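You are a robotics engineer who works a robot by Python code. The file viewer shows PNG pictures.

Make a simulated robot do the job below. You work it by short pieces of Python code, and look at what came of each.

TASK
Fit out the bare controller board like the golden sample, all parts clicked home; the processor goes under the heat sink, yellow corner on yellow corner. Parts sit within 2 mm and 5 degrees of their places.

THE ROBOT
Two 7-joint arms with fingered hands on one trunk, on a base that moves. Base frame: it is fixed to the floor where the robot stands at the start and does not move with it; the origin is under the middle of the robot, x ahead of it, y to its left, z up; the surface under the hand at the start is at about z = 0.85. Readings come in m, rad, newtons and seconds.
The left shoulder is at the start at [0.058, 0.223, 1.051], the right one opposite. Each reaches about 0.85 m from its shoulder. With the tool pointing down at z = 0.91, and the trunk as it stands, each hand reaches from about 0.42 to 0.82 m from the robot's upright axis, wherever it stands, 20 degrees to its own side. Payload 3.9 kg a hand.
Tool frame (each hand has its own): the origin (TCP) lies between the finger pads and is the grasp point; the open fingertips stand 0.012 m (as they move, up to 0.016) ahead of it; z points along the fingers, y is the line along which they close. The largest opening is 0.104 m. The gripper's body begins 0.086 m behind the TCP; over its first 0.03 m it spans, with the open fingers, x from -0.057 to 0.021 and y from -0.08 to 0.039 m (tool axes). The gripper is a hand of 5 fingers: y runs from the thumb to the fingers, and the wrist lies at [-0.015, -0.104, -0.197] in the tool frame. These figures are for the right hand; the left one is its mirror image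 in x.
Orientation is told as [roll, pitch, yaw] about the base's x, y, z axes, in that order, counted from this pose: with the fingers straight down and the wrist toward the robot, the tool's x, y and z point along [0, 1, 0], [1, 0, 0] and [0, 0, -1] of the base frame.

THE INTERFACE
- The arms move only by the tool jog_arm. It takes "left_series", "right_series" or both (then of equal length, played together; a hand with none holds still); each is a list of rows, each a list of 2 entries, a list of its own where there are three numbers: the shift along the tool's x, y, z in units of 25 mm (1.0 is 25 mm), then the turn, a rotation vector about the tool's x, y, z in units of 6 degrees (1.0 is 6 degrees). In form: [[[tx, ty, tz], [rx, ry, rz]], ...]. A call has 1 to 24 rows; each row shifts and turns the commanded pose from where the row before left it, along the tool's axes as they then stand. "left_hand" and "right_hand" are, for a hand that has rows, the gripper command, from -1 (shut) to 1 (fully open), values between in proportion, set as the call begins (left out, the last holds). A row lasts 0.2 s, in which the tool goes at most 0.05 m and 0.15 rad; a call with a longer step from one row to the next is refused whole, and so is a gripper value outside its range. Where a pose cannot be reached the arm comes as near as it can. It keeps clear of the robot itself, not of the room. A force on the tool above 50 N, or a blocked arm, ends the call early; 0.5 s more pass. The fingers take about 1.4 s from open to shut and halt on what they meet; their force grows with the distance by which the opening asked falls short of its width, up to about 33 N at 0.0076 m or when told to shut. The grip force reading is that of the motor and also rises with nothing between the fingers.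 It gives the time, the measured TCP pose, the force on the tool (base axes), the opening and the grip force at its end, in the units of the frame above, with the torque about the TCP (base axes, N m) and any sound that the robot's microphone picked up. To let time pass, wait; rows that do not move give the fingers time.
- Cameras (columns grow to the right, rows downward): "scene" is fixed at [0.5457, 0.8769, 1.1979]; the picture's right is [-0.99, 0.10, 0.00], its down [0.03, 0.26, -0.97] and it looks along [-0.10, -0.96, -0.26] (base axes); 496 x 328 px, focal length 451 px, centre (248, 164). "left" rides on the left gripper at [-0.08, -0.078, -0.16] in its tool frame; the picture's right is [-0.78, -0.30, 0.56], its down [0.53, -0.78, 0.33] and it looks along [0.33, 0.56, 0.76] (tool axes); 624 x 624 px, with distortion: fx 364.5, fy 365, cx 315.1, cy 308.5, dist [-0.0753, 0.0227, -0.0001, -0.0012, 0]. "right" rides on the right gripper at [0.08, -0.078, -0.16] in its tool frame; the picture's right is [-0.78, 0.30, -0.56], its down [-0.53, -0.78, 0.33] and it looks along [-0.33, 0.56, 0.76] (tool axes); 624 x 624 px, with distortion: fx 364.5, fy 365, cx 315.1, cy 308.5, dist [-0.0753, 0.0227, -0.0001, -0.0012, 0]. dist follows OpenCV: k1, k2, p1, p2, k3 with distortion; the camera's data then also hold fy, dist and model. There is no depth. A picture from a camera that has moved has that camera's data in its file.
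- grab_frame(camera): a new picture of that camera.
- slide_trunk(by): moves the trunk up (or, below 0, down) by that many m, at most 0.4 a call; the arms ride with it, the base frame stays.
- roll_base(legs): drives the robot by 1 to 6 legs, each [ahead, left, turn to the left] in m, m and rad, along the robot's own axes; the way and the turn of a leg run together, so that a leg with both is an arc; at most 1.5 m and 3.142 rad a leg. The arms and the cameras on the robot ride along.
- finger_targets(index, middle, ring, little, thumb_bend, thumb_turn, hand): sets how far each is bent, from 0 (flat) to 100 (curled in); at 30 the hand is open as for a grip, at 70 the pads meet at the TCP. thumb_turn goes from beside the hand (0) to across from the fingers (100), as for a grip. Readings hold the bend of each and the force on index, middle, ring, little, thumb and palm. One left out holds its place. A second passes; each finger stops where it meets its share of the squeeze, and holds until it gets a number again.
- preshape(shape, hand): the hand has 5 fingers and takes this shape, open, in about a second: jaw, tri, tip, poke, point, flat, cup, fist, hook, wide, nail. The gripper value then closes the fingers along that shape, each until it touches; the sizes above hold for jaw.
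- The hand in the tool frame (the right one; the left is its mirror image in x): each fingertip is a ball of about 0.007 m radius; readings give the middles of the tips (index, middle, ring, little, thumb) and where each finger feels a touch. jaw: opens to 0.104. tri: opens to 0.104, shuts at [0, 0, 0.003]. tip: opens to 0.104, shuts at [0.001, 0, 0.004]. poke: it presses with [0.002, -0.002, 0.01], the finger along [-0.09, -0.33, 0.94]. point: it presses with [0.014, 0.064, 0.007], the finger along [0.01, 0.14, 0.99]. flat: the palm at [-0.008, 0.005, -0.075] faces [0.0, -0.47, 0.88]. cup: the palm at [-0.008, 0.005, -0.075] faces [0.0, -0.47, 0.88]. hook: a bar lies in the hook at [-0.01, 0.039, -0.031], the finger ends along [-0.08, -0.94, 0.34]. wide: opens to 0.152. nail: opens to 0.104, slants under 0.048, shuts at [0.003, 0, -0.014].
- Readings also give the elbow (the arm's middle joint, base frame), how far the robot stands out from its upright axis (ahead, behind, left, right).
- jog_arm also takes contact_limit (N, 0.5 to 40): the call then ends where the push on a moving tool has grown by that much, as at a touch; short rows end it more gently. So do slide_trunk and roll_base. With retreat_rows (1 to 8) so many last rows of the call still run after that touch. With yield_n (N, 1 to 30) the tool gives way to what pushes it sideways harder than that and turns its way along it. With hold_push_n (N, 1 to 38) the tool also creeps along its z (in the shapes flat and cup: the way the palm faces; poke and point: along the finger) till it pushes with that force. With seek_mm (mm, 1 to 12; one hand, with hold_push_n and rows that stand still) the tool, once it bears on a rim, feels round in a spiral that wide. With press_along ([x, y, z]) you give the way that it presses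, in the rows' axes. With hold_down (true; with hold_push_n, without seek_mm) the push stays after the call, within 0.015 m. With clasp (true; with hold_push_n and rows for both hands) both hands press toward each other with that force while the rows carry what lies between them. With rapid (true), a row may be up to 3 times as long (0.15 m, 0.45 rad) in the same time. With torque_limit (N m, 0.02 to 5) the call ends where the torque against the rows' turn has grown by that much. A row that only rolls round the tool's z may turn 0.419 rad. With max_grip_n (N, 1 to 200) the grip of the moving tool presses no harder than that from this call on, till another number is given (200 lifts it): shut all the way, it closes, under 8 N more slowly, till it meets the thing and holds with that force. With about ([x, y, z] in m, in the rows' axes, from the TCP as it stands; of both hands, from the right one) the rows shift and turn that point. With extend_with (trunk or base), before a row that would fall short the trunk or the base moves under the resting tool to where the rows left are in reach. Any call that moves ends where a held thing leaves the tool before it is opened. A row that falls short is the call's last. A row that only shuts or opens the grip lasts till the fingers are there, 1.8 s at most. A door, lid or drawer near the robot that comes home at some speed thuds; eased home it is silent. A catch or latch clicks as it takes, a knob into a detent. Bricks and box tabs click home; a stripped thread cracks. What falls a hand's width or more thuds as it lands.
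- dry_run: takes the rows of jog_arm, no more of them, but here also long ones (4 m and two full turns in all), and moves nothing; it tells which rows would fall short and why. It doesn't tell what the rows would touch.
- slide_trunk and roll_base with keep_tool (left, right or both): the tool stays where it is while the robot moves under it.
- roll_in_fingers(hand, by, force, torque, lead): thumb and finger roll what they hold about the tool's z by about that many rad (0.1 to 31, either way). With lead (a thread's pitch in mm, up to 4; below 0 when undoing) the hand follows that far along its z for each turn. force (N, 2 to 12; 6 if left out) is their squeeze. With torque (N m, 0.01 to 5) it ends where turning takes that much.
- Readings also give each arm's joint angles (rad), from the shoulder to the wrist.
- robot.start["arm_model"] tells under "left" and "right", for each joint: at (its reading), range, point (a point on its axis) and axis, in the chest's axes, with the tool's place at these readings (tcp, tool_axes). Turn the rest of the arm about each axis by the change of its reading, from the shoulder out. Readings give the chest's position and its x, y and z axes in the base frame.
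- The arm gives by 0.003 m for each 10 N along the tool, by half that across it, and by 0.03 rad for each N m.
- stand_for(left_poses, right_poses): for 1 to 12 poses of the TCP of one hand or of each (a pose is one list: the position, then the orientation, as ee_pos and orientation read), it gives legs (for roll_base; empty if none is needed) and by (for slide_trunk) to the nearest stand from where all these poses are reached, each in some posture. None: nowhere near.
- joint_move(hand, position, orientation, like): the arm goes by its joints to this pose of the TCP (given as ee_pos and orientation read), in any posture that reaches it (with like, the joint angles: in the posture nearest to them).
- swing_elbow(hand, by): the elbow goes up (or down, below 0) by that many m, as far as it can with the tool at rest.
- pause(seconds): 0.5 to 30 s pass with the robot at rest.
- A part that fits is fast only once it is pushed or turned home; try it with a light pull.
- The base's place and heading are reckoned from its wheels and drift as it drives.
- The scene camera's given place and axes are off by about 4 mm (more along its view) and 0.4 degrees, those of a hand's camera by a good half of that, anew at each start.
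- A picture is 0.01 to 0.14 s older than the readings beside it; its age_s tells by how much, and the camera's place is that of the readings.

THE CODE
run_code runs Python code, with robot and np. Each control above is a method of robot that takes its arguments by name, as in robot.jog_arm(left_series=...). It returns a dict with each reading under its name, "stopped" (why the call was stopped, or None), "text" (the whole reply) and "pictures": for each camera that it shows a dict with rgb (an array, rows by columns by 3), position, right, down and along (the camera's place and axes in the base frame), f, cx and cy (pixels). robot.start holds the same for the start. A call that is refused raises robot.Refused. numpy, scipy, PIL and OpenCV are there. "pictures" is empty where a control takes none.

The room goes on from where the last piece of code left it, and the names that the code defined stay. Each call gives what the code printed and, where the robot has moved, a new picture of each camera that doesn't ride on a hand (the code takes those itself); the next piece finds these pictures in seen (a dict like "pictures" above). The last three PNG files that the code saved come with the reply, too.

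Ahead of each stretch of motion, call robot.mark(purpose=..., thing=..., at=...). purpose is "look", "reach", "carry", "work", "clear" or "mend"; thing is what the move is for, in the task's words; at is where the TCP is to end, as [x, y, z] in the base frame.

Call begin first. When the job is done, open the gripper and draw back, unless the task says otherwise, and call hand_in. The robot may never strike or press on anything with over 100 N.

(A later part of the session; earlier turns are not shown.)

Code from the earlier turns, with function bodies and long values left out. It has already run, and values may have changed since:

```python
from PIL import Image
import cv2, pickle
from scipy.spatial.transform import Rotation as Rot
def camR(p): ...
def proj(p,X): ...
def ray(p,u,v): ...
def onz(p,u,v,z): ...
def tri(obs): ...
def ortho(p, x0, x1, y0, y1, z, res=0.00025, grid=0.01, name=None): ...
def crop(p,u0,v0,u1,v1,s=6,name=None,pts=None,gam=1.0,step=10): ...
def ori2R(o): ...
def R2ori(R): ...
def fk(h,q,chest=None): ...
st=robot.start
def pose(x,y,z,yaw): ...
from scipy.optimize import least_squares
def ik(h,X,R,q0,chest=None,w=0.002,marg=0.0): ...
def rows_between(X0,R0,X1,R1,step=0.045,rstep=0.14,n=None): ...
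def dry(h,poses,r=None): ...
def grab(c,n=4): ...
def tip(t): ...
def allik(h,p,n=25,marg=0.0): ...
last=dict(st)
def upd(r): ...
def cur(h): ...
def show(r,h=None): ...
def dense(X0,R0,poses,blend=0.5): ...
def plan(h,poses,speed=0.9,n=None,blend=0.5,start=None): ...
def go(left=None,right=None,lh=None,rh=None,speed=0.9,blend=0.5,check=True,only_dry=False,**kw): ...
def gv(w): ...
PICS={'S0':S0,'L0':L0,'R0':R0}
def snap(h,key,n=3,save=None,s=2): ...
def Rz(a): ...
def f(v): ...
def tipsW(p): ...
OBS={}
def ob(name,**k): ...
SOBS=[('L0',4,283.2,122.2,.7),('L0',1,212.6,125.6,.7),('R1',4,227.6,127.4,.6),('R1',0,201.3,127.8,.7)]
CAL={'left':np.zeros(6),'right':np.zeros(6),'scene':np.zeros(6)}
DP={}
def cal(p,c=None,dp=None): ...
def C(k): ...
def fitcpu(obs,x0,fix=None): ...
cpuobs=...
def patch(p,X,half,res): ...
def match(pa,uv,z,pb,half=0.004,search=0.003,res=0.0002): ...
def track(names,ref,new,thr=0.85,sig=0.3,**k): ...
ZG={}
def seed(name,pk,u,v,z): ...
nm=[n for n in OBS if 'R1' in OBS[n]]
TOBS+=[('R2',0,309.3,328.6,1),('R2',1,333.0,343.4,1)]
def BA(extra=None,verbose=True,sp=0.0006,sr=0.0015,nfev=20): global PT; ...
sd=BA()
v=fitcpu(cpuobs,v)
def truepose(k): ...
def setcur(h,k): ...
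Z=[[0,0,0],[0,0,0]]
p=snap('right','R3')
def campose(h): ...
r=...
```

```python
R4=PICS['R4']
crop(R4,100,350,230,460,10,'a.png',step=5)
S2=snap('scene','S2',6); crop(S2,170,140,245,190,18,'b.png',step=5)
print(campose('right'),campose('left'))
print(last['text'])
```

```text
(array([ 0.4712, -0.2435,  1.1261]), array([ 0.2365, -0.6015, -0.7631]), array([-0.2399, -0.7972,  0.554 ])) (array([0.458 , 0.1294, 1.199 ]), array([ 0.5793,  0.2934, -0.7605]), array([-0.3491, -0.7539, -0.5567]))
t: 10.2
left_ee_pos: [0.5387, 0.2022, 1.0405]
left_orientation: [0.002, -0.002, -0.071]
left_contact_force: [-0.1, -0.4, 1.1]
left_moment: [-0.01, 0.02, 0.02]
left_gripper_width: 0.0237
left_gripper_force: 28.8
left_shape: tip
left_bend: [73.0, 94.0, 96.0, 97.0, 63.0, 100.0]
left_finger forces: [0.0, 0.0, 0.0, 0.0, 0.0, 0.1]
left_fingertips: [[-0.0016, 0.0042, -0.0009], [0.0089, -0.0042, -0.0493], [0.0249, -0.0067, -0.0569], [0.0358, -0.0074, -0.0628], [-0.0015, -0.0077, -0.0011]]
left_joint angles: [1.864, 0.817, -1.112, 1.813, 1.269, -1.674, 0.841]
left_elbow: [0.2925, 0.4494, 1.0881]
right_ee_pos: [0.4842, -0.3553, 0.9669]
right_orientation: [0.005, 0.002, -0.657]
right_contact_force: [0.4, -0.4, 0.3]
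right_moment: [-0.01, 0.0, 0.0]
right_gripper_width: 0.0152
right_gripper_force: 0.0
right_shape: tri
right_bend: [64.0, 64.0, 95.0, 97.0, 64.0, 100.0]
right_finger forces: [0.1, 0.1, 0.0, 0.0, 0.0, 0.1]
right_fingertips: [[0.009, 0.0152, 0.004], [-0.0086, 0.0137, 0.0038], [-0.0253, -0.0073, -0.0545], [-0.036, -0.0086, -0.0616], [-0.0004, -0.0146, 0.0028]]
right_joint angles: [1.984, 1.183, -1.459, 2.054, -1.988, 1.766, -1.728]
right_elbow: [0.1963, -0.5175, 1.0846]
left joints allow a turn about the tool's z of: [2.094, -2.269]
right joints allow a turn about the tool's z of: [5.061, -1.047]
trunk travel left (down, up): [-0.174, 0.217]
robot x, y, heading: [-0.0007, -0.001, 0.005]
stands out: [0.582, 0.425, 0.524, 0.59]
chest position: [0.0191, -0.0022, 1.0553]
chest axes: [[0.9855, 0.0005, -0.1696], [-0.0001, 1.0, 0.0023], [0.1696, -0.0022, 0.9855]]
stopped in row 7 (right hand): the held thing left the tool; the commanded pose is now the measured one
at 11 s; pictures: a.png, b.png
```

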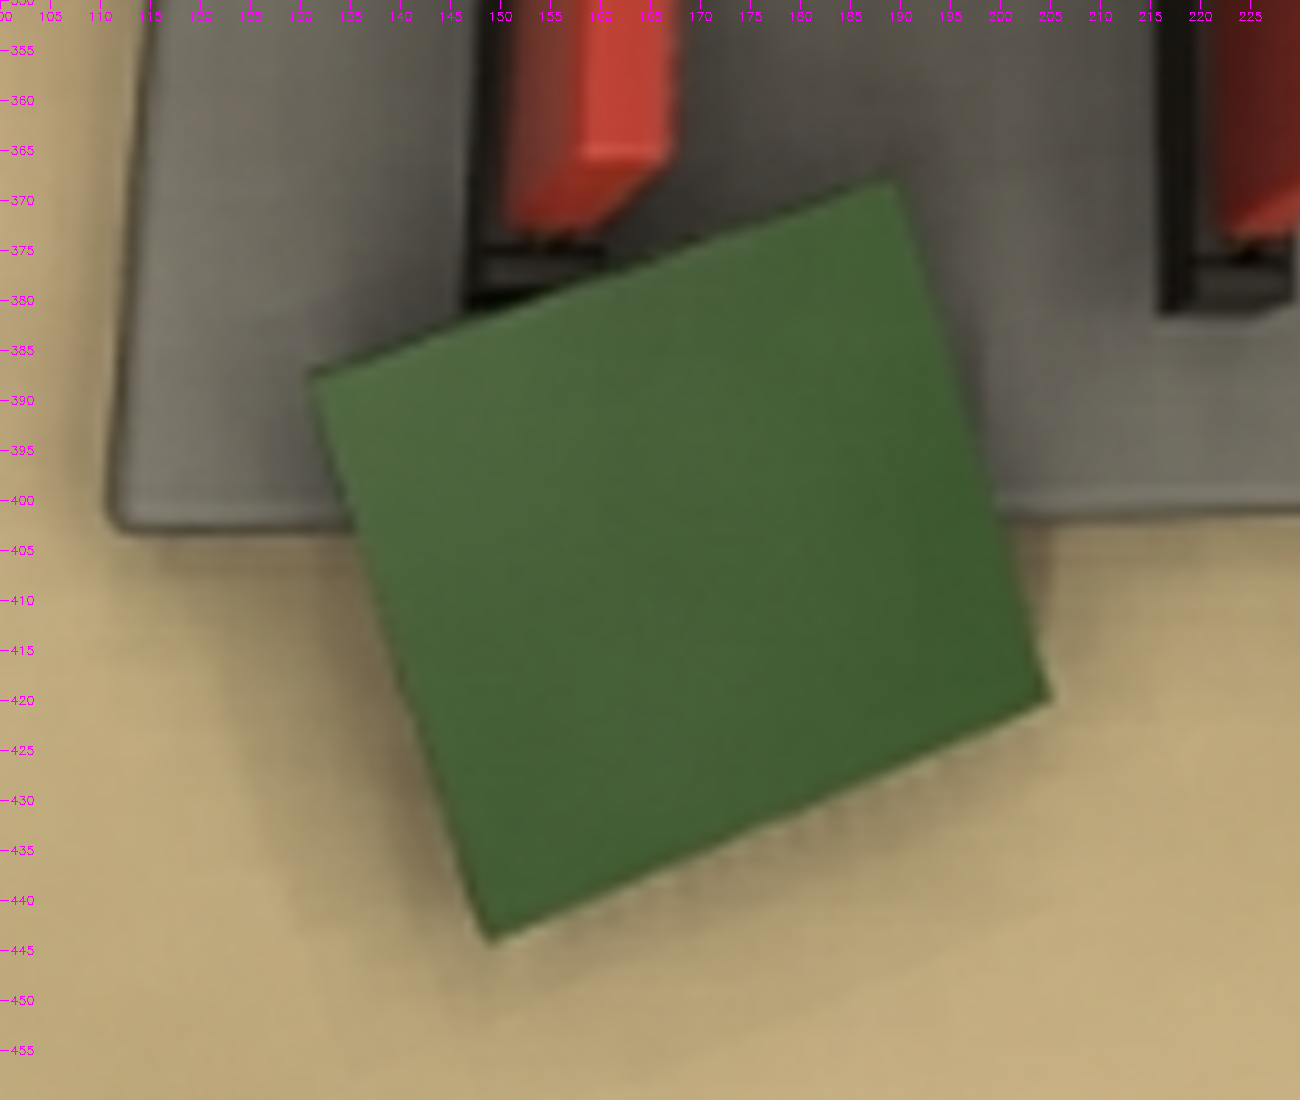

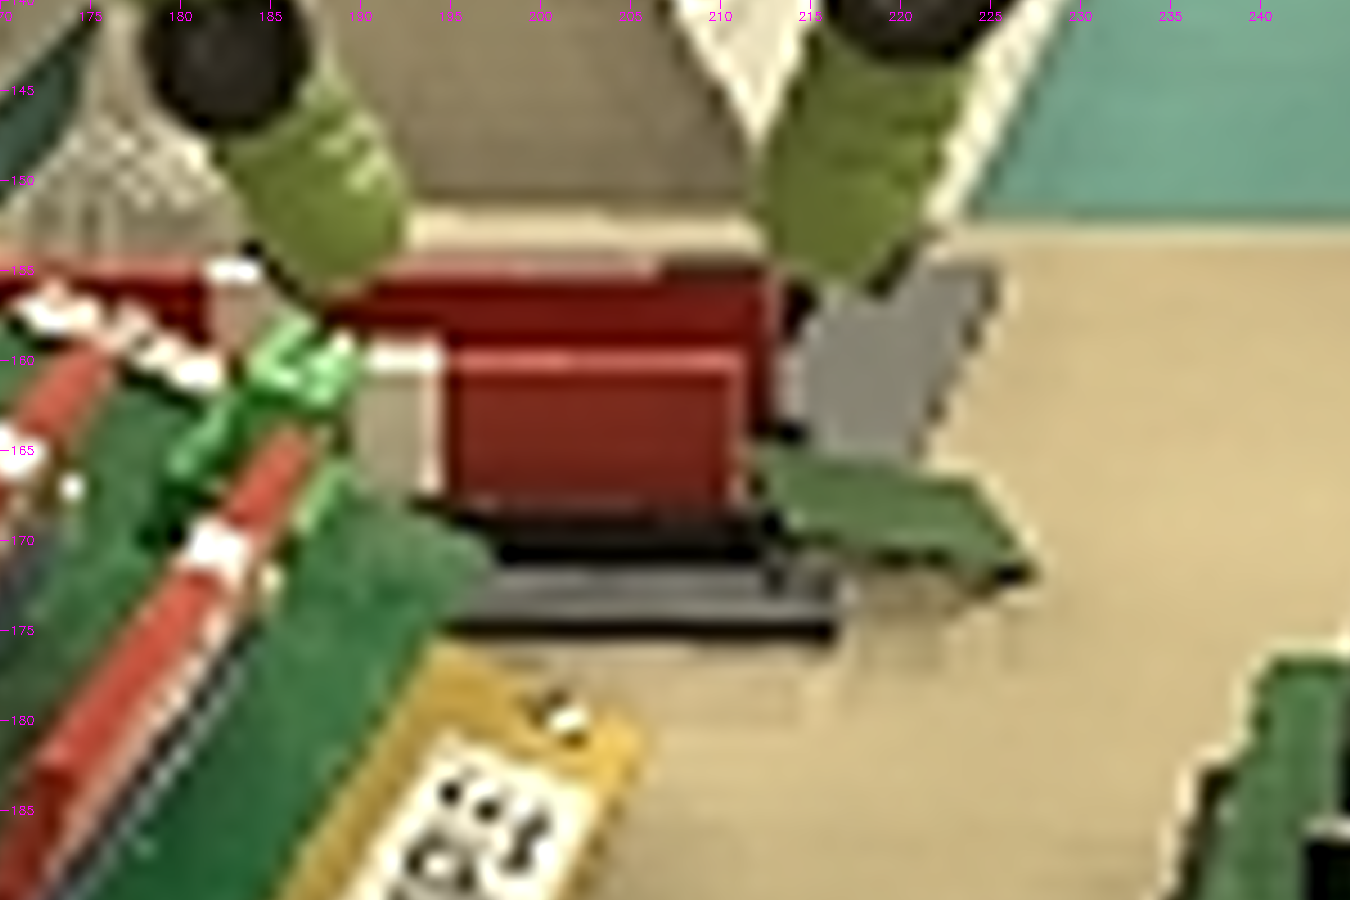

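```python
TC={'left':[],'right':[]}
for k,p in PICS.items():
    if p['cam']!='scene':
        X,R=p['tcp']; TC[p['cam']].append((R.T@(p['position']-X),R.T@camR(p).T))
def toolcam(h):
    t=np.mean([a for a,b in TC[h]],0); Rm=Rot.from_matrix([b for a,b in TC[h]]).mean().as_matrix(); return t,Rm
def tcp_from_cam(h,p):
    t,Rm=toolcam(h); R=camR(p).T@Rm.T; return p['position']-R@t,R
for h in TC: print(h,toolcam(h)[0],np.std([a for a,b in TC[h]],0))
NOW={}
def refresh(hs=('left','right'),log=True):
    for h in hs:
        p=robot.grab_frame(camera=h)['pictures'][h]
        X,R=np.array(last[h+'_ee_pos']),ori2R(last[h+'_orientation'])
        if log: TC[h].append((R.T@(p['position']-X),R.T@camR(p).T))
        NOW[h]=tcp_from_cam(h,p)
def cur(h): return NOW[h]
def upd(r,hs=None):
    old={h:last[h+'_ee_pos'] for h in ('left','right')}
    for k in [k for k in last if k not in st]: del last[k]
    for k,v in r.items():
        if k!='pictures': last[k]=v
    for h in old: refresh([h],log=(old[h]!=last[h+'_ee_pos'] and not r['stopped']))
    return r
refresh(log=False)
def tipsW(p): X,R=tcp_from_cam(p['cam'],p); return X+p['tips']@R.T
def show(r,h=None):
    print('stopped:',r['stopped'],'t',r.get('t'))
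    for hh in ([h] if h else ['left','right']):
        X,R=cur(hh)
        print(hh,'pos',np.round(X*1000,1),'ori',np.round(np.rad2deg(R2ori(R)),2),'F',r[hh+'_contact_force'],'M',r[hh+'_moment'],'w',r[hh+'_gripper_width'],'gf',r[hh+'_gripper_force'],'ff',r[hh+'_finger forces'])
    for k in r:
        if k not in st and k not in ('text','pictures') and 'allow a turn' not in k and not (h and k.startswith({'left':'right','right':'left'}[h])): print('  ',k,':',r[k])
nm=[n for n in OBS if 'R1' in OBS[n] and not n.startswith(('cpu','rt_lid'))]
print(track(nm,'R1','R4',thr=0.75,half=0.003), track(nm,'R1','R3',half=0.003))
print(track([n for n in OBS if n.startswith(('g_','lt_'))],'L0','L1',thr=0.8,half=0.004,search=0.004))
sd=BA(sp=0.0002,sr=0.0005)
print({k:np.round(d*1000,1) for k,d in DP.items()})
for n in PT:
    if n[:2] in('rt','cp'): print(n,np.round(PT[n]*1000,1),np.round(sd[n]*1000,1),list(OBS[n]))
v=fitcpu(cpuobs,v)
def fitsq(obs,x0,W=0.04):
    def f(v):
        Rm=Rot.from_euler('xyz',v[3:]).as_matrix(); res=[]
        for (sx,sy),uv,pk,s in obs: res+=list((proj(C(pk),v[:3]+Rm@np.array([sx*W/2,sy*W/2,0]))-uv)/s)
        return res
    s=least_squares(f,x0); print(np.round(s.x[:3]*1000,1),np.rad2deg(s.x[3:]),np.round(s.fun,1)); return s.x
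o=[((1,1),(130.7,387.2),'R4',.4),((1,-1),(189.3,367.3),'R4',.4),((-1,-1),(205.3,420),'R4',.4),((-1,1),(149,444.3),'R4',.4),((1,-1),(211,164.8),'S2',.7),((-1,-1),(224,166.6),'S2',.7),((-1,1),(227.8,171.3),'S2',.7),((1,1),(213.3,168.8),'S2',.7)]
u=fitsq(o,[0.49,-0.31,0.86,0,-0.1,0.2])
Ru=Rot.from_euler('xyz',u[3:]).as_matrix()
print([np.round((u[:3]+Ru@np.array([a*.02,b*.02,0]))*1000,1) for a,b in[(1,1),(1,-1),(-1,-1),(-1,1)]])
ortho(C('R4'),0.44,0.56,-0.38,-0.25,0.86,0.00015,0.01,'a.png');
```

```text
left [-0.0786 -0.076  -0.1592] [0.0006 0.001  0.0004]
right [ 0.0798 -0.0778 -0.1597] [0.0008 0.0005 0.0008]
10 11
4
left [-0.2  2.2 -4.  -3.3  2.6  2.7] +- [0.8 0.8 0.9 3.1 2.8 1.8]
right [-0.6 -2.2  0.3 -0.5 -1.4  3. ] +- [0.4 0.4 0.7 1.3 1.3 1.5]
scene [ 5.  -1.3  3.   5.8 -3.3 -7.7] +- [1.8 1.7 2.7 1.7 1.8 3.6]
rms 1.1050515388990436
  big rt_lab1 {'R0': array([ 0.6, -0.1]), 'R1': array([ 0.6, -1. ]), 'S0': array([-0.2, -0.3]), 'R2': array([-0.2,  0. ]), 'R4': array([ 0.5, -3.6]), 'R3': array([-1.2,  1. ])}
  big rt_lab2 {'R0': array([-0.4, -0. ]), 'R1': array([-0.3,  0.5]), 'S0': array([0.1, 0.7]), 'R2': array([0.2, 0.1]), 'R4': array([-1. ,  2.1]), 'R3': array([ 1.4, -1.3])}
{'L0': array([ 0.2, -0.1,  0.3, -0.2, -1.1, -0.2]), 'R0': array([-0.1,  0. , -0.1,  0.2,  0.2, -0.1]), 'R1': array([-0.2, -0.1,  0.3, -0. , -0. , -0.5]), 'R2': array([-0.1,  0. , -0.6,  0. ,  0.9,  0.3]), 'L1': array([-0.2,  0.1, -0.2,  0.2,  0.7,  0.2]), 'R3': array([ 0.2,  0.5, -0. ,  0.2, -0.2,  1. ]), 'R4': array([ 0.2, -0.5,  0.2, -0.8, -0.4, -0.3])}
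rt_tray [ 670.3 -304.4  853.7] [0.7 0.5 0.9] ['R0', 'R1', 'R2', 'R4', 'R3']
rt_hole [ 608.8 -409.2  858.6] [0.7 0.5 1. ] ['R0', 'R1', 'R2', 'R4', 'R3']
rt_tab1 [ 618.9 -402.   858.6] [0.7 0.5 1. ] ['R0', 'R1', 'R2', 'R4', 'R3']
rt_tab2 [ 601.5 -398.8  858.3] [0.7 0.5 1. ] ['R0', 'R1', 'R2', 'R4', 'R3']
rt_lab1 [ 567.3 -311.2  888. ] [0.5 0.4 0.8] ['R0', 'R1', 'S0', 'R2', 'R4', 'R3']
rt_lab2 [ 589.4 -366.   885.7] [0.7 0.4 1. ] ['R0', 'R1', 'S0', 'R2', 'R4', 'R3']
rt_lid1 [ 528.6 -434.3  871.6] [1.1 1.1 2.5] ['R0', 'R1', 'R2']
rt_lid2 [ 494.9 -428.4  872.7] [0.8 1.1 2.8] ['R0', 'R1', 'R2']
rt_fin1 [ 631.5 -428.6  885. ] [0.8 0.5 0.9] ['R0', 'R1', 'R2', 'R4', 'R3']
rt_fin2 [ 580.2 -419.3  884.9] [0.6 0.5 0.9] ['R0', 'R1', 'R2', 'R4', 'R3']
cpu_y1 [ 524.6 -452.4  871.9] [1.  1.2 2.4] ['R1', 'R2']
cpu_y2 [ 507.4 -464.   872.9] [0.8 1.3 2.3] ['R1', 'R2']
cpu_y3 [ 522.  -466.9  873.1] [0.9 1.3 2.3] ['R1', 'R2']
cpu_s1 [ 532.3 -431.8  867. ] [1.2 1.1 2.7] ['R1', 'R2']
cpu_s2 [ 492.9 -424.4  867.4] [0.8 1.  2.9] ['R1', 'R2']
rt_r2a [ 639.8 -374.8  886. ] [0.7 0.4 0.8] ['R1', 'R2', 'R0', 'R4', 'R3']
rt_r2b [ 511.2 -351.2  878.7] [1.2 0.4 3.2] ['R1', 'R2', 'R3']
rt_fin3 [ 622.4 -479.9  884.4] [0.9 0.7 1.1] ['R1', 'R2', 'R4', 'R3']
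[ 509.  -447.8 -171.3   33.6   40.2  867.6  866.7  872.3] -9.815305491556671 [ 0.2  0.4  0.1 -0.3 -0.4  0.2 -0.4  0.2 -0.2 -0.1  0.2  0.5  0.1  0.5  0.1 -0.4 -0.3  0.2 -0.3 -0.6 -0.2  0.2  0.9 -0.1 -0.3 -0.5 -0.   0.   0.2 -0.2 -0.2
 -0.   0.1  0.1]
[ 494.1 -309.4  862.1] [ -3.3866 -13.2221  11.4616] [ 0.2 -0.   0.3 -0.8 -0.1 -0.1 -0.4  0.7 -0.3  0.   0.8  0.2  0.5  0.1  1.   0.9]
[array([ 509.5, -285.9,  865.6]), array([ 516.9, -325.1,  867.9]), array([ 478.7, -332.8,  858.7]), array([ 471.3, -293.6,  856.4])]
at 11 s; pictures: a.png
```

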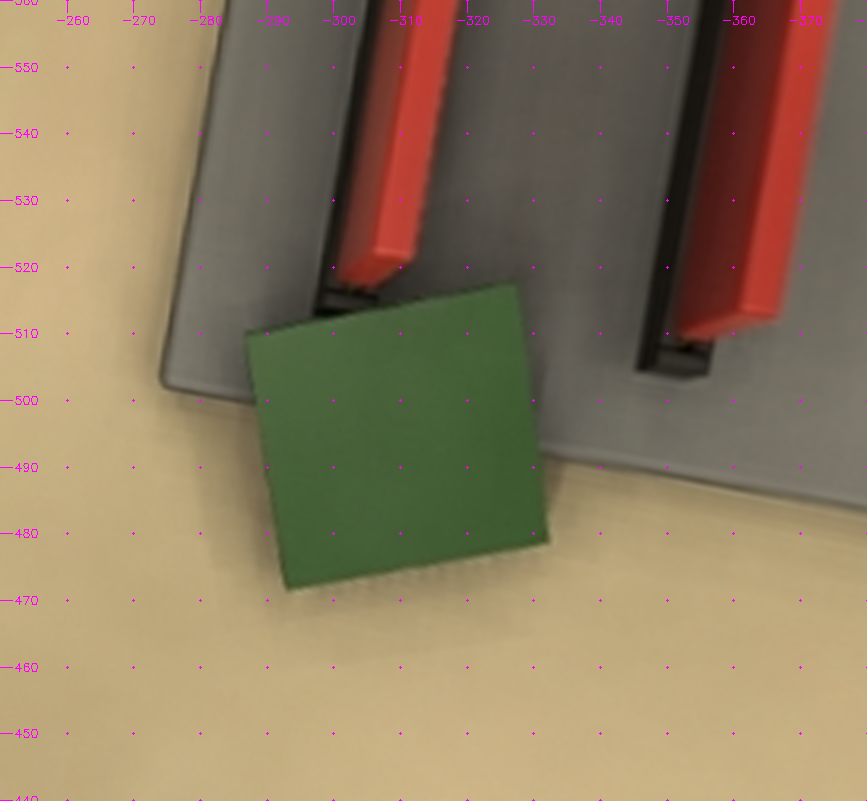

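```python
for n in ['rt_lab1','rt_lab2']:
    for k in ['R3','R4']: OBS[n].pop(k,None)
OBS.pop('rt_r2b')
sd=BA(sp=0.0002,sr=0.0005)
a=crop(R4,140,185,260,235,10,step=5); b=crop(R4,140,245,260,315,10,step=5); 
Image.fromarray(np.vstack([a,b])).save('a.png')
crop(R4,140,345,260,395,10,'b.png',step=5);
```

```text
left [-0.3  2.2 -4.  -3.6  2.2  2.6] +- [0.8 0.8 0.9 3.1 2.8 1.8]
right [-0.6 -2.2  0.5 -0.2 -1.5  2.9] +- [0.4 0.4 0.7 1.3 1.3 1.5]
scene [ 4.8 -1.1  2.9  5.6 -3.6 -7.7] +- [1.8 1.7 2.7 1.7 1.8 3.6]
rms 0.6546571409576417
at 11 s; pictures: a.png, b.png
```

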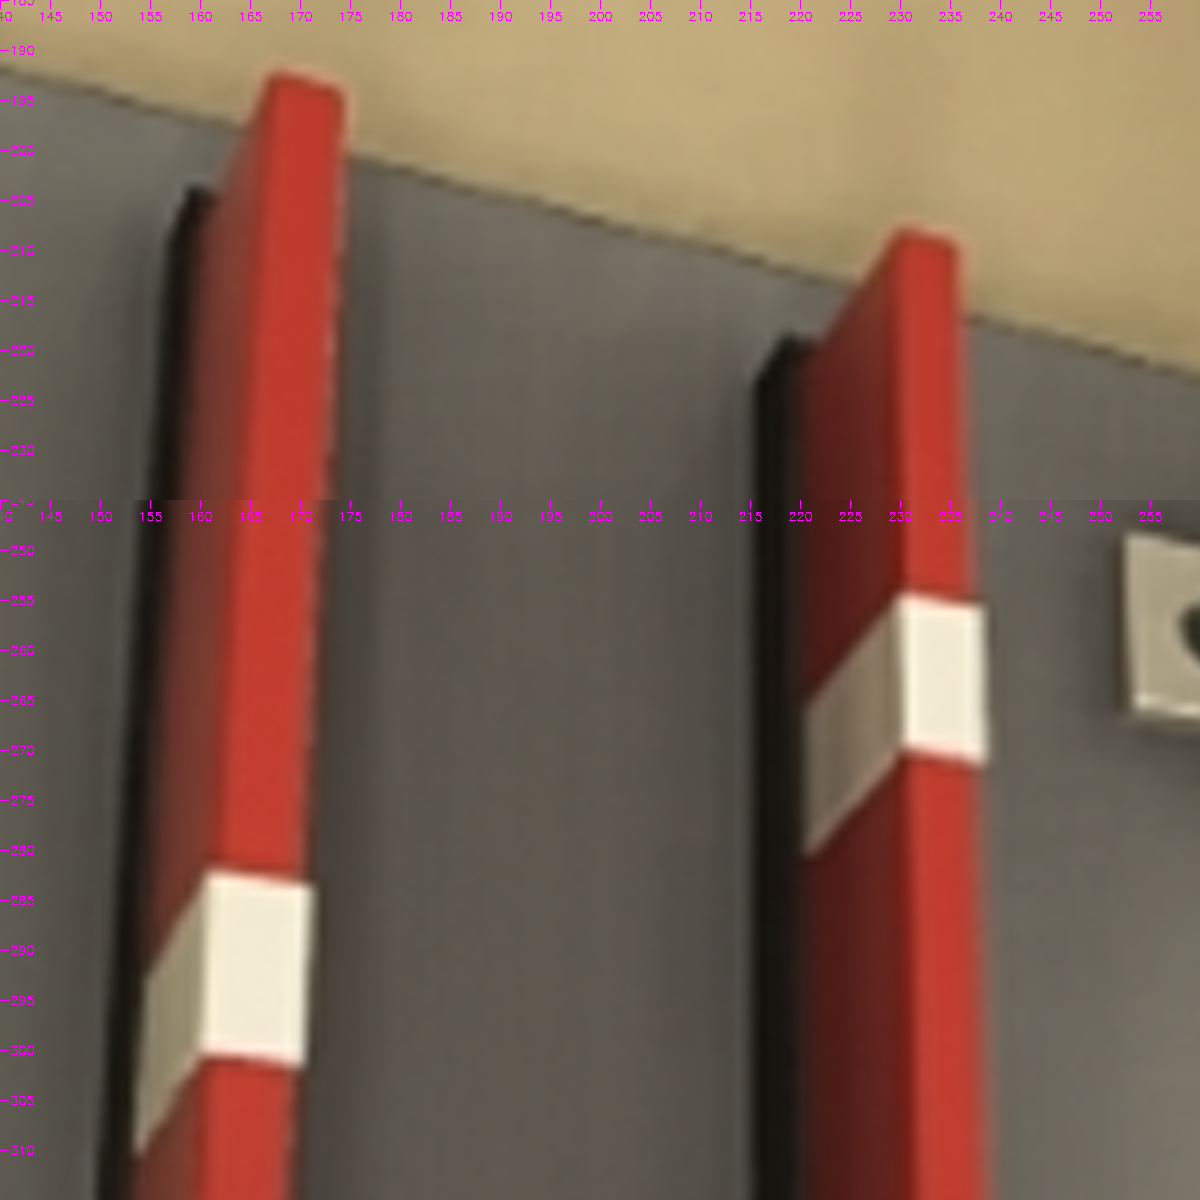

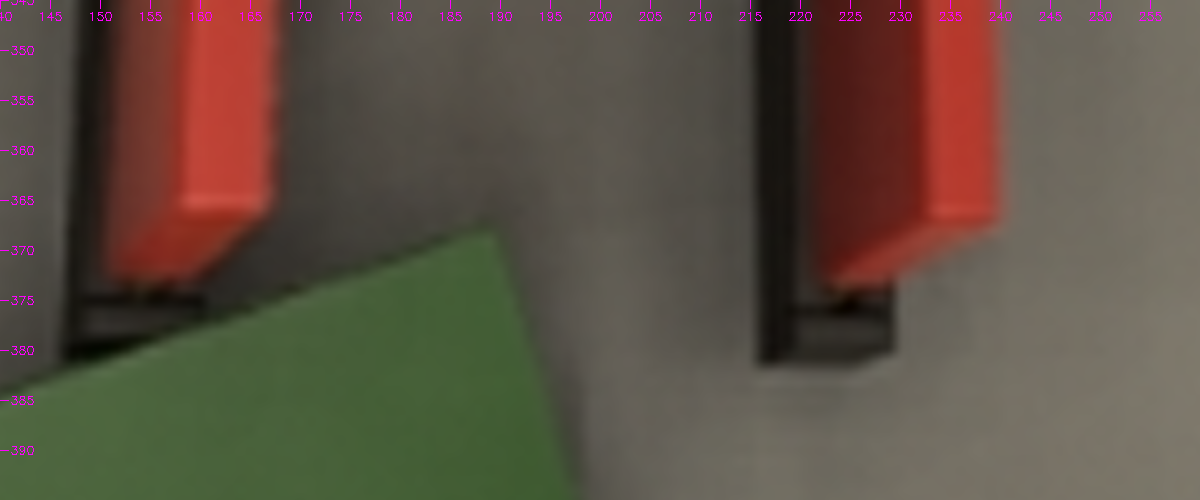

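```python
c1,c4=C('R1'),C('R4')
E={}
for n,a,b in [('r1far',(154.6,148.6),(170.8,192.8)),('r1near',(19.8,280.3),(162.4,365.7)),('lab1',(81,219.2),(165.6,292)),('r2far',(212.7,191.5),(232.9,208.4)),('r2near',(106.3,329.4),(236.4,366.9)),('lab2',(179.2,234.4),(234.3,263)),
   ('r1nb',(22.5,297),(154.7,373.5)),('r2nb',(103,341.5),(226,374.3))]:
    E[n],e=tri([(c1,*a),(c4,*b)]); print(n,np.round(E[n]*1000,1),e)
for k in '12':
    a,b=E[f'r{k}far'],E[f'r{k}near']; print(np.round((a+b)*500,1),np.linalg.norm(a-b),np.rad2deg(np.arctan2(*(a-b)[1::-1])))
print('thick',np.linalg.norm(onz(c4,157.9,365.5,.886)-onz(c4,167,366,.886)))
def dry(h,poses):
    X,R=cur(h);rows=[]
    for p in poses:
        X1=np.array(p[:3]);R1_=ori2R(p[3:]); rows+=rows_between(X,R,X1,R1_,n=1); X,R=X1,R1_
    return robot.dry_run(**{h+'_series':rows})['text'].split('\n')[0]
print(dry('right',[pose(0.577,-0.313,0.93,-100),pose(0.577,-0.313,0.882,-100),pose(0.577,-0.313,0.96,-100),pose(0.355,0.02,0.96,-10),pose(0.355,0.02,0.905,-10),pose(0.355,0.02,0.96,-10),
  pose(0.575,-0.363,0.95,-100),pose(0.575,-0.363,0.882,-100),pose(0.575,-0.363,0.96,-100),pose(0.328,0.02,0.97,-190),pose(0.328,0.02,0.905,-190)]))
```

```text
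r1far [ 647.7 -325.4  886.6] [array([ 0.1, -0.1]), array([-0. ,  0.1])]
r1near [ 517.  -302.5  886.9] [array([-0.3,  0.2]), array([ 0.1, -0.3])]
lab1 [ 566.7 -311.2  887.3] [array([-0.2,  0.1]), array([ 0.1, -0.2])]
r2far [ 639.7 -375.   886.3] [array([ 0.4, -0.4]), array([-0.2,  0.5])]
r2near [ 508.7 -351.5  887.3] [array([ 0.3, -0.3]), array([-0.1,  0.3])]
lab2 [ 589.1 -366.1  887.3] [array([ 0.3, -0.3]), array([-0.1,  0.3])]
r1nb [ 516.6 -302.5  863.2] [array([-0.3,  0.2]), array([ 0.1, -0.3])]
r2nb [ 507.7 -352.2  865.1] [array([ 0.1, -0.1]), array([-0. ,  0.1])]
[ 582.3 -314.   886.8] 0.13262222836713744 -9.935336658661065
[ 574.2 -363.3  886.8] 0.1330967390531488 -10.15556854256164
thick 0.0055880047780659785
every row is in reach
at 11 s; pictures: scene
```

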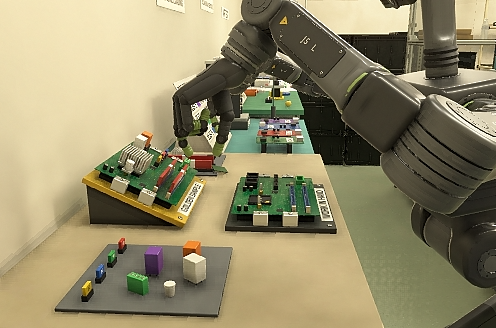

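```python
robot.mark(purpose='reach',thing='memory module',at=[0.5823,-0.314,0.882])
r=go(right=[pose(0.575,-0.318,0.935,-97),pose(0.5823,-0.314,0.915,-100),pose(0.5823,-0.314,0.8820,-100)],rh=gv(0.026),speed=0.75,blend=0.3)
print(r['right_fingertips'],r['left_fingertips'],r['left_gripper_width'],r['left_gripper_force'])
p=snap('right','R5',save='a.png')
crop(C('R5'),235,290,385,460,8,'b.png',step=5,pts=list(tipsW(p))+[E['lab1'],(E['r1far']+E['r1near'])/2]);
```

```text
stopped: None t 14.5
right pos [ 583.4 -315.6  881.1] ori [  -0.02    0.08 -100.03] F [0.1, 0.2, 0.3] M [0.0, -0.02, 0.0] w 0.0227 gf 0.0 ff [0.0, 0.0, 0.1, 0.1, 0.0, 0.0]
[[0.009, 0.0201, 0.0047], [-0.0073, 0.0203, 0.004], [-0.0253, -0.0073, -0.0545], [-0.0368, -0.0082, -0.0624], [0.0002, -0.02, 0.0024]] [[0.0009, 0.0211, 0.0037], [0.0096, -0.004, -0.0469], [0.0248, -0.0073, -0.0561], [0.0359, -0.0078, -0.0619], [-0.0007, -0.0235, 0.0029]] 0.0278 0.1
at 14 s; pictures: scene, a.png, b.png
```

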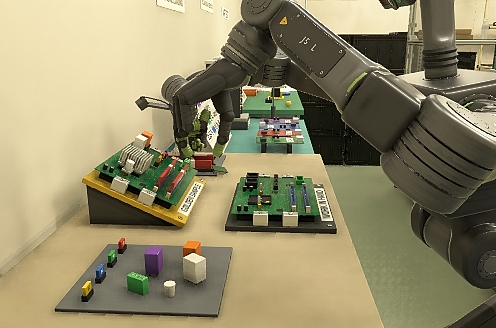

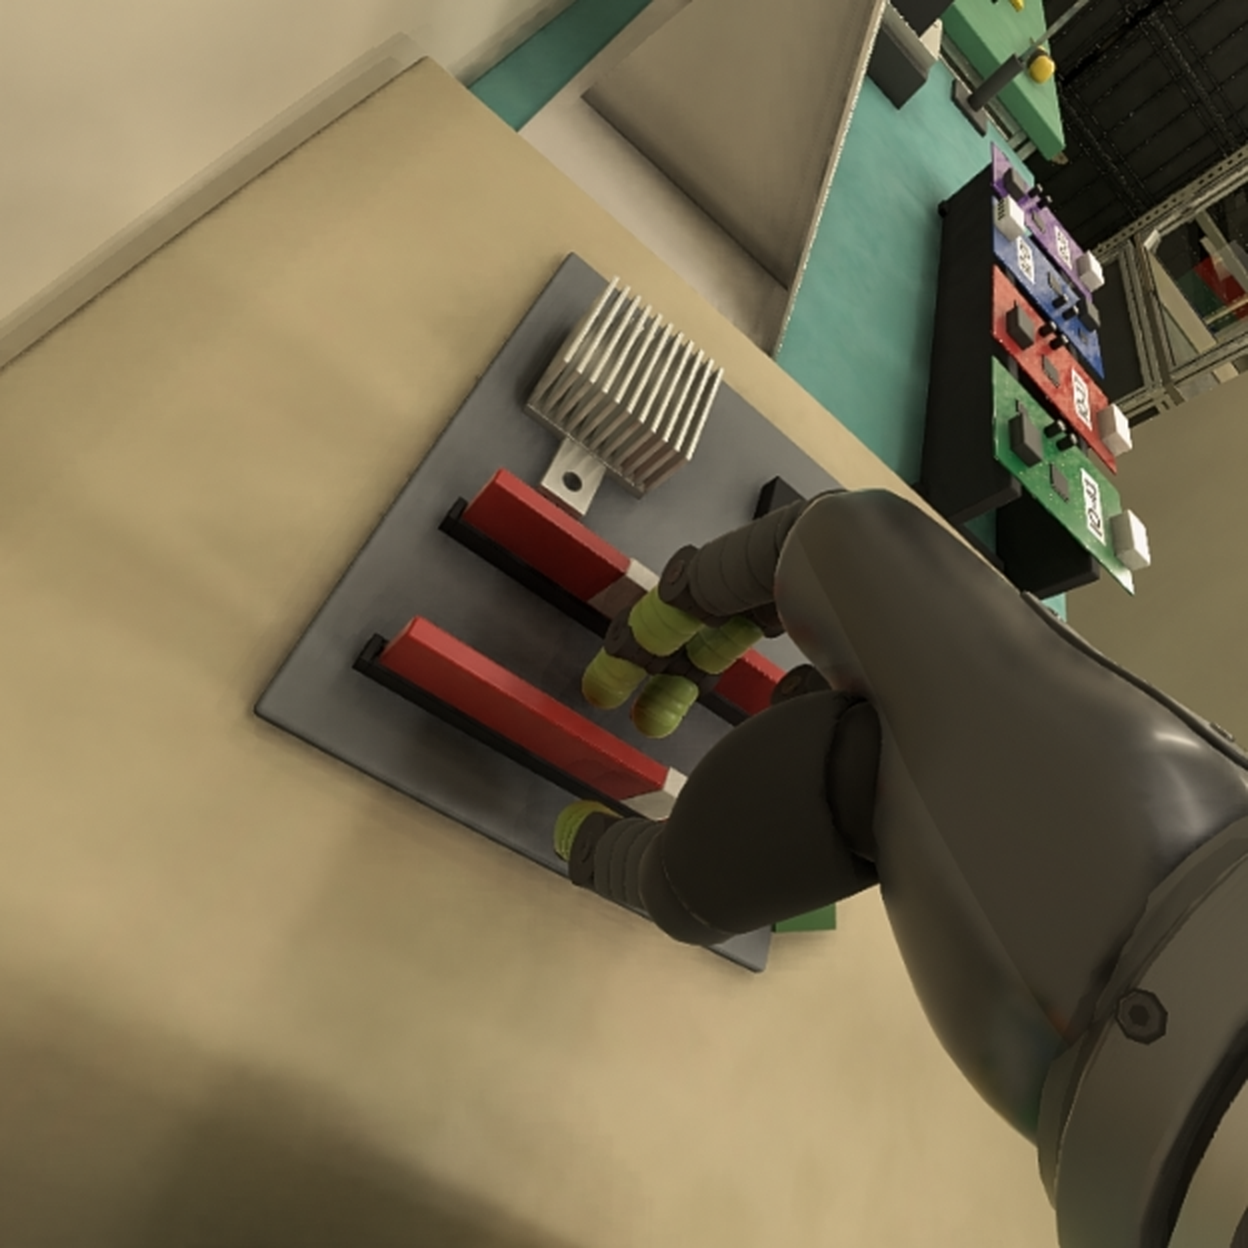

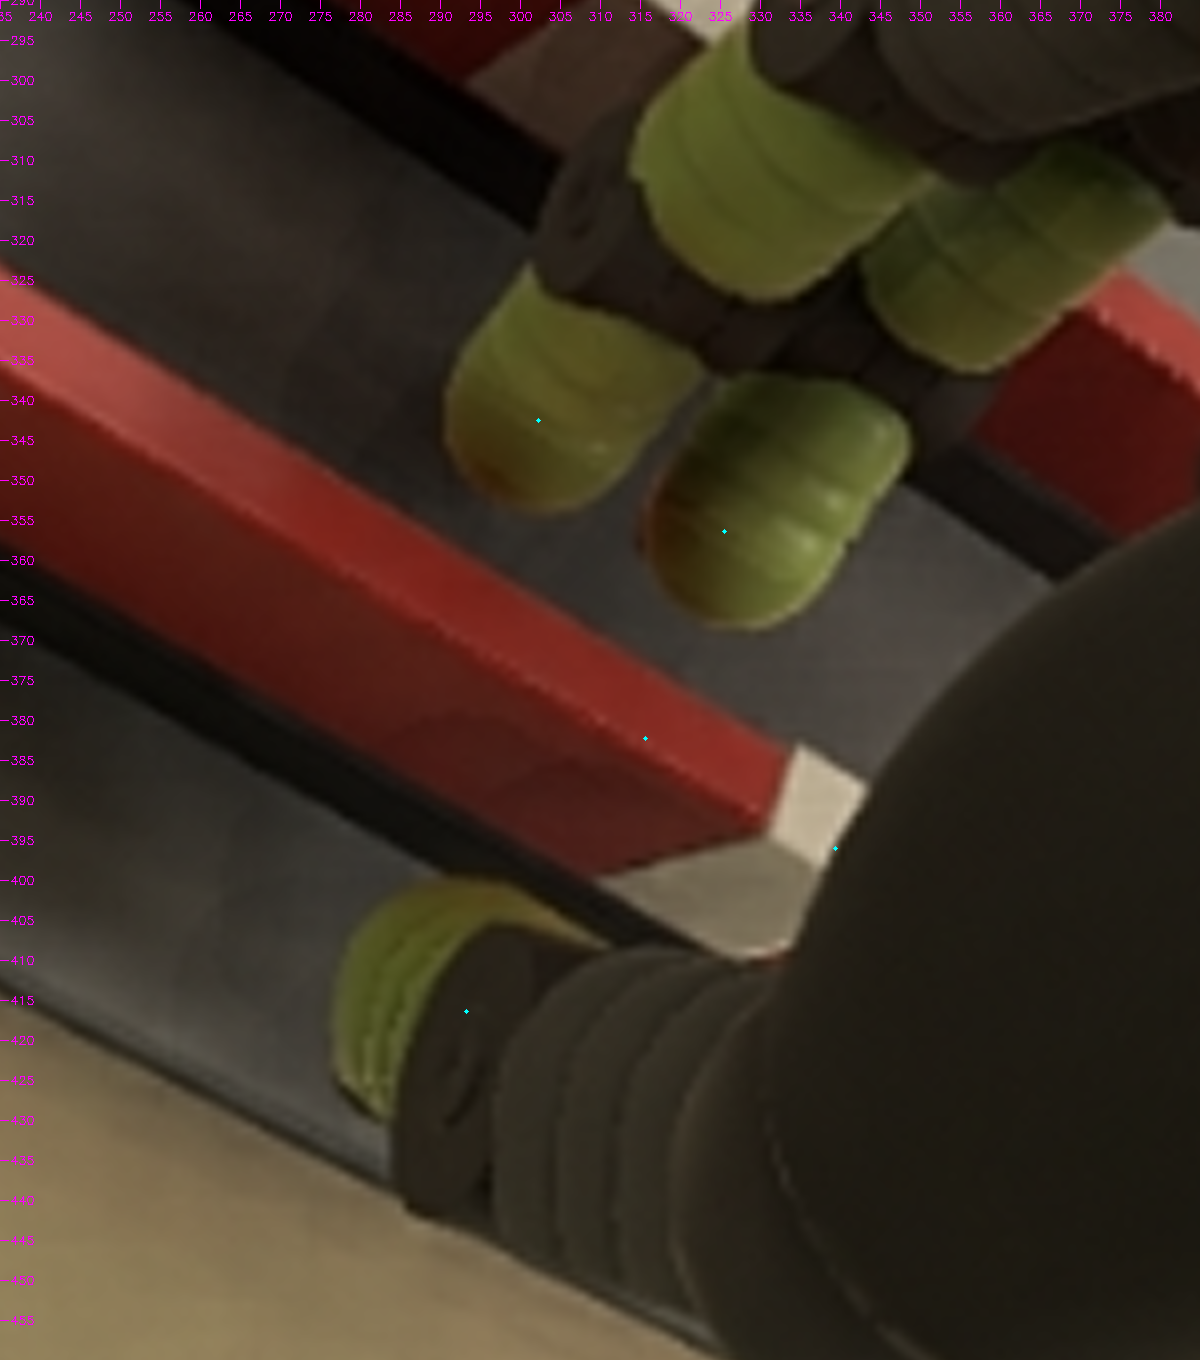

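```python
R5=PICS['R5']
crop(R5,210,120,370,280,8,'a.png',step=5,gam=0.7)
crop(R5,115,295,235,375,10,'b.png',step=5,gam=0.7)
crop(R4,240,215,360,305,10,'c.png',step=5,gam=0.8);
```

```text
at 14 s; pictures: a.png, b.png, c.png
```

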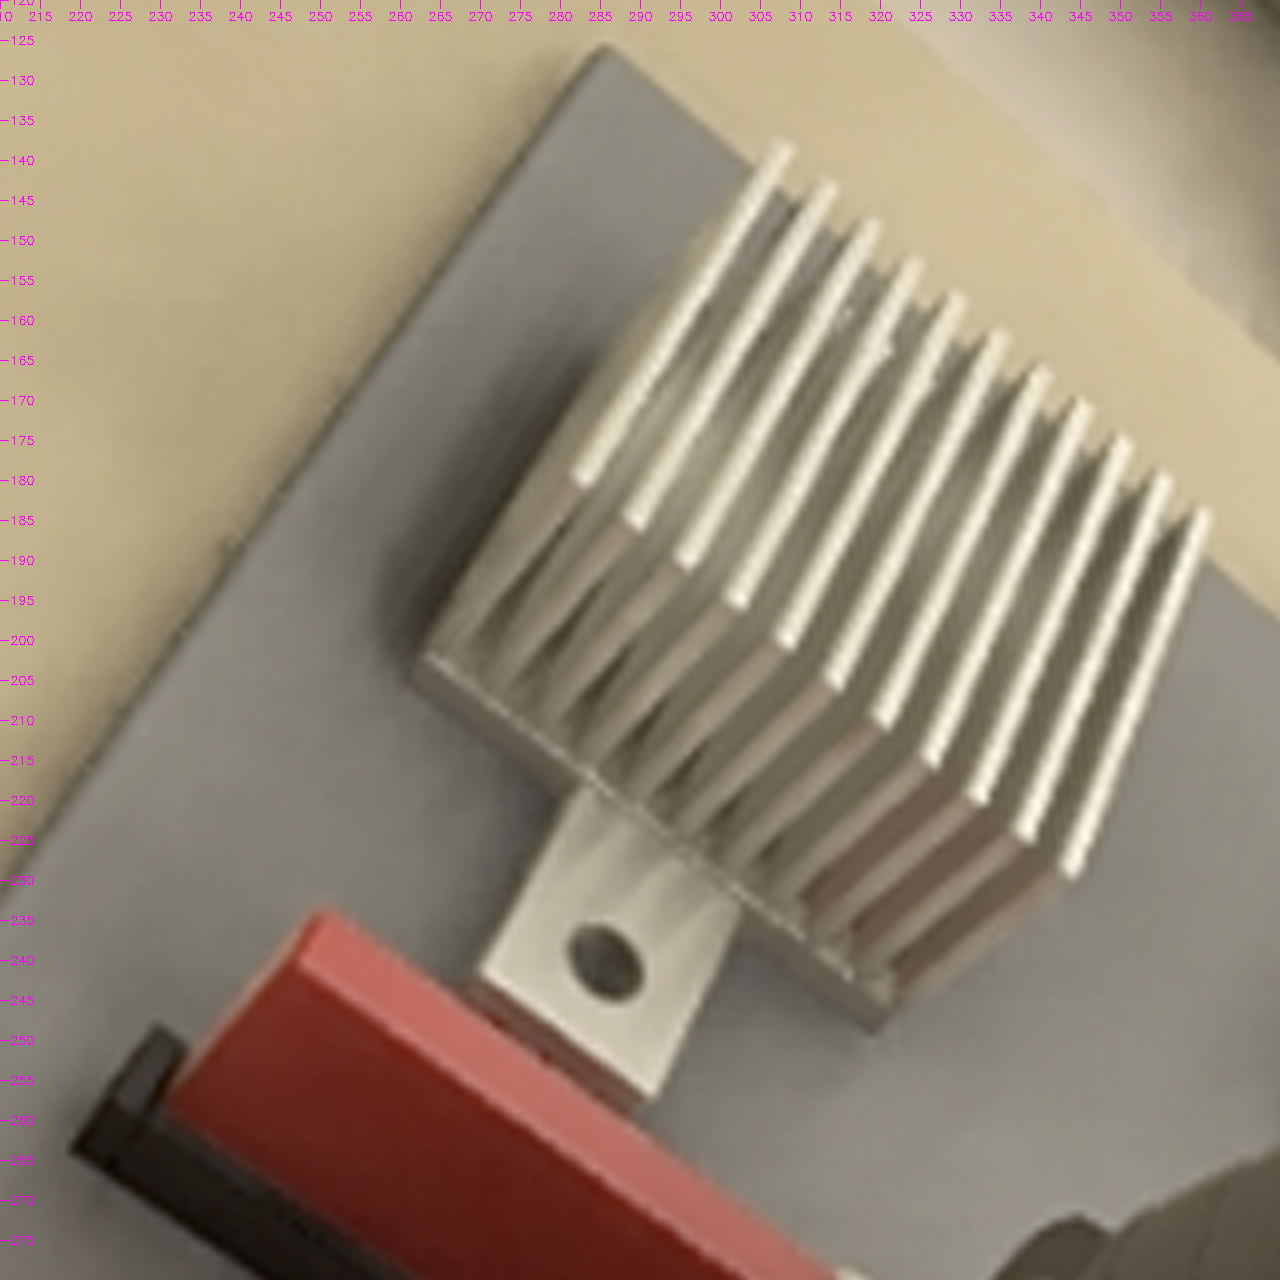

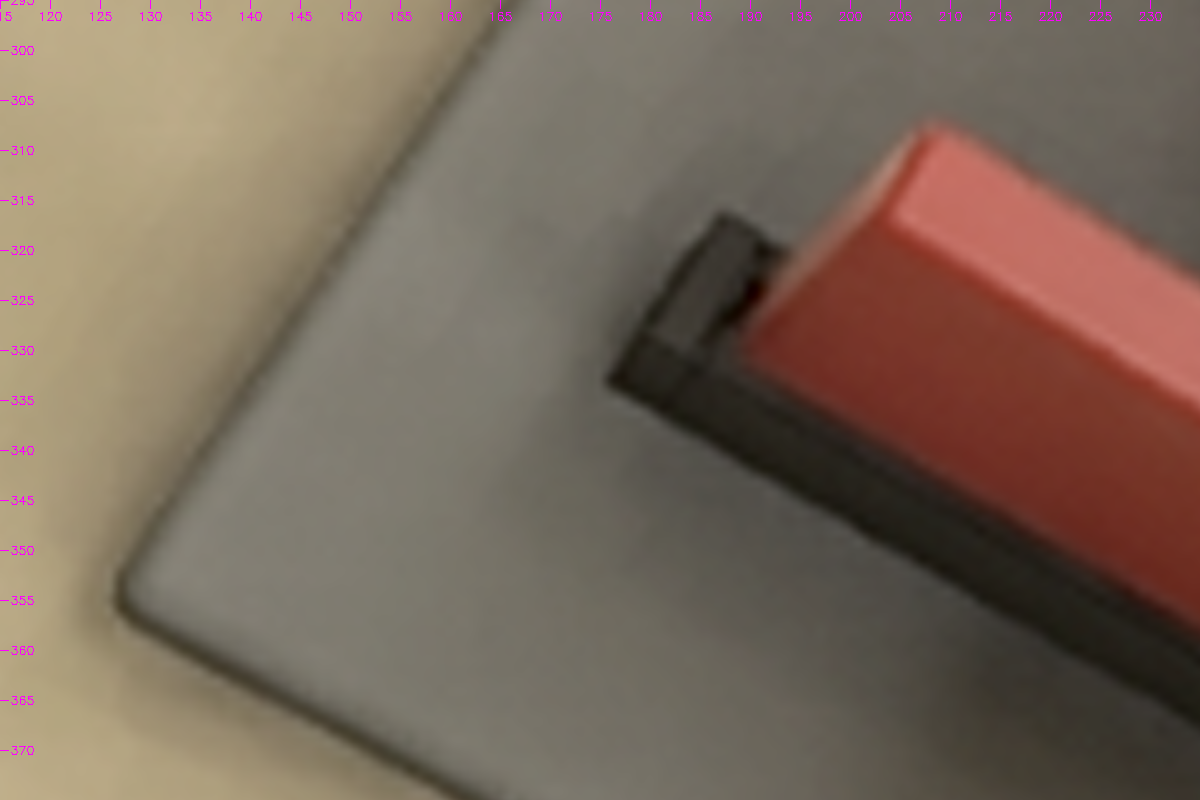

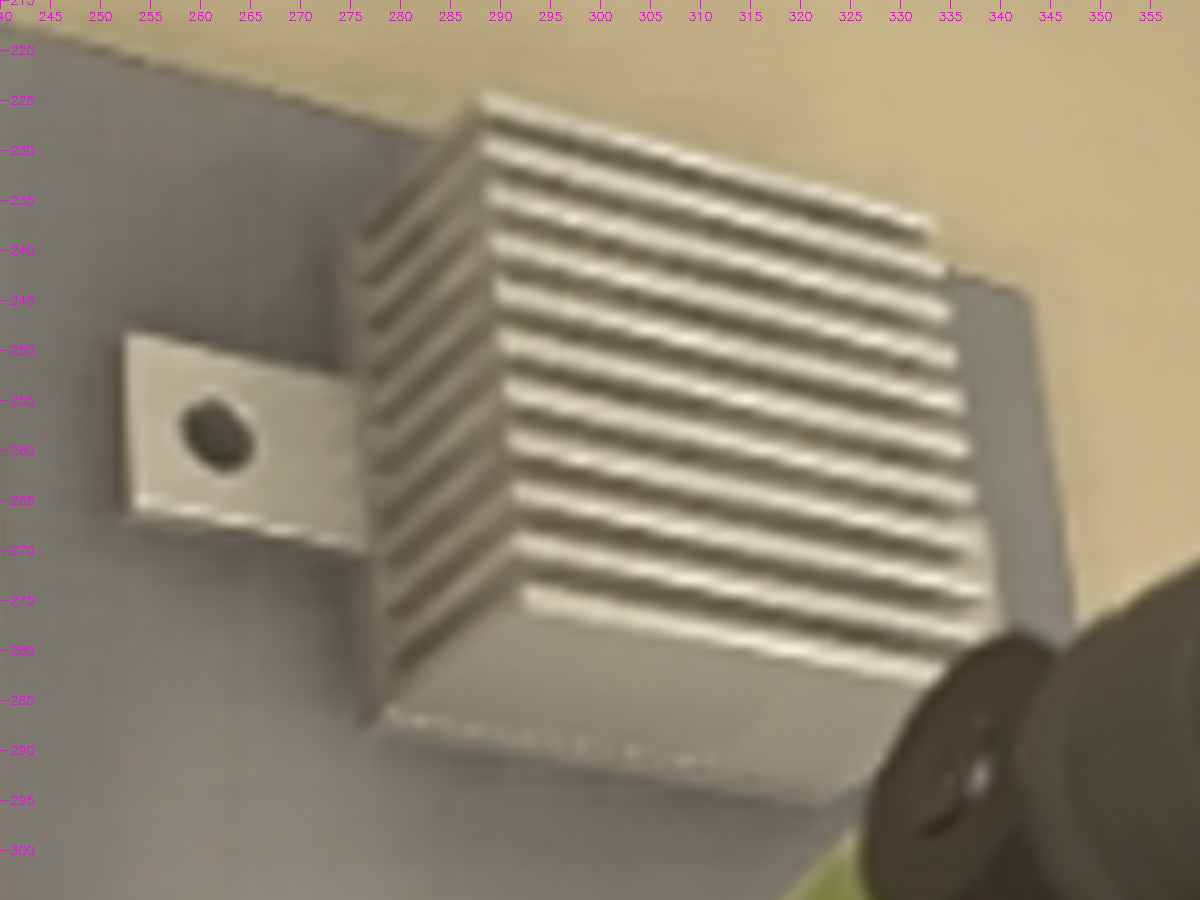

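```python
ob('rt_hole',R5=(285.7,240.3,.3)); ob('rt_tab1',R5=(269.5,241.5)); ob('rt_tab2',R5=(291.7,257.7)); ob('rt_fin1',R5=(281.3,180.1)); ob('rt_fin2',R5=(344.9,230.2)); ob('rt_fin3',R5=(307.5,137.2))
ob('rt_tray',R5=(127.6,354.5,.8)); ob('rt_tray2',R5=(285.6,125.4,.6),R4=(343.3,244.5,.6)); ob('rt_r2a',R5=(248.6,236.3,.6)); ob('rt_r1a',R1=(154.6,148.6),R4=(170.8,192.8),R5=(205.6,311.6,.6))
TOBS+=[('R5',0,302.2,342.5,1),('R5',1,327.4,356.6,1)]
sd=BA(sp=0.0002,sr=0.0005)
print({k:np.round(d*1000,1) for k,d in DP.items()})
for n in PT:
    if n[:2] in('rt',): print(n,np.round(PT[n]*1000,1),np.round(sd[n]*1000,1))
c1,c4=C('R1'),C('R4')
for n,a,b in [('r1far',(154.6,148.6),(170.8,192.8)),('r1near',(19.8,280.3),(162.4,365.7)),('lab1',(81,219.2),(165.6,292)),('r2far',(212.7,191.5),(232.9,208.4)),('r2near',(106.3,329.4),(236.4,366.9))]:
    E[n],e=tri([(c1,*a),(c4,*b)])
for k in '12':
    a,b=E[f'r{k}far'],E[f'r{k}near']; print(np.round((a+b)*500,1),np.linalg.norm(a-b),np.rad2deg(np.arctan2(*(a-b)[1::-1])))
print(cur('right')[0],truepose('R5')[0])
```

```text
left [-0.3  2.1 -4.  -4.4  1.8  1.9] +- [0.7 0.9 0.9 3.1 2.7 1.8]
right [-0.7 -2.1  0.1  0.7 -2.3  1.8] +- [0.4 0.3 0.6 1.2 1.3 1.4]
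scene [ 3.7 -0.5  3.1  4.7 -4.7 -8.1] +- [1.7 1.7 2.6 1.7 1.7 3.6]
rms 0.6903100608096536
  big rt_r2a {'R1': array([ 0.2, -0.4]), 'R2': array([-0.,  0.]), 'R0': array([0.4, 0.1]), 'R4': array([-0. ,  0.3]), 'R3': array([0.1, 0. ]), 'R5': array([-0.3,  1.6])}
{'L0': array([ 0.2, -0.1,  0.2, -0.2, -1. , -0.2]), 'R0': array([-0.1, -0. , -0.1,  0.1,  0.2, -0.1]), 'R1': array([-0.2, -0.1,  0.2,  0. ,  0. , -0.4]), 'R2': array([-0.2,  0. , -0.5, -0.1,  0.8,  0.4]), 'L1': array([-0.2,  0.1, -0.2,  0.2,  0.6,  0.1]), 'R3': array([ 0.3,  0.6,  0.1,  0.3, -0.3,  0.6]), 'R4': array([ 0. , -0.9,  0.2, -1.3, -0.2, -0.5]), 'R5': array([ 0.1,  0.1, -0.1,  0.2, -0.1, -0. ])}
rt_tray [ 668.7 -305.1  855.2] [0.4 0.4 0.6]
rt_hole [ 607.2 -409.   860.5] [0.3 0.2 0.5]
rt_tab1 [ 617.6 -402.   860.1] [0.3 0.3 0.5]
rt_tab2 [ 599.9 -398.7  860.2] [0.3 0.3 0.5]
rt_lab1 [ 566.7 -311.5  888.5] [0.6 0.3 0.9]
rt_lab2 [ 588.3 -366.1  887.3] [0.7 0.3 1. ]
rt_lid1 [ 527.5 -433.8  873.5] [1.  1.  2.4]
rt_lid2 [ 494.3 -428.   874.1] [0.7 1.1 2.7]
rt_fin1 [ 629.9 -428.4  886.3] [0.3 0.3 0.5]
rt_fin2 [ 578.8 -419.   886.6] [0.3 0.2 0.5]
rt_r2a [ 638.3 -375.   887.4] [0.3 0.3 0.5]
rt_fin3 [ 620.7 -479.4  886. ] [0.3 0.3 0.5]
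rt_tray2 [ 630.4 -520.6  855.4] [0.5 1.3 1.2]
rt_r1a [ 646.6 -325.8  887.7] [0.3 0.3 0.6]
[ 581.4 -314.2  888. ] 0.13201975761822093 -10.033447863150254
[ 573.2 -363.3  888.1] 0.13247426351678723 -10.251713602134467
[ 0.5834 -0.3156  0.8811] [ 0.5835 -0.3154  0.881 ]
at 14 s; pictures: none, as the robot has not moved
```

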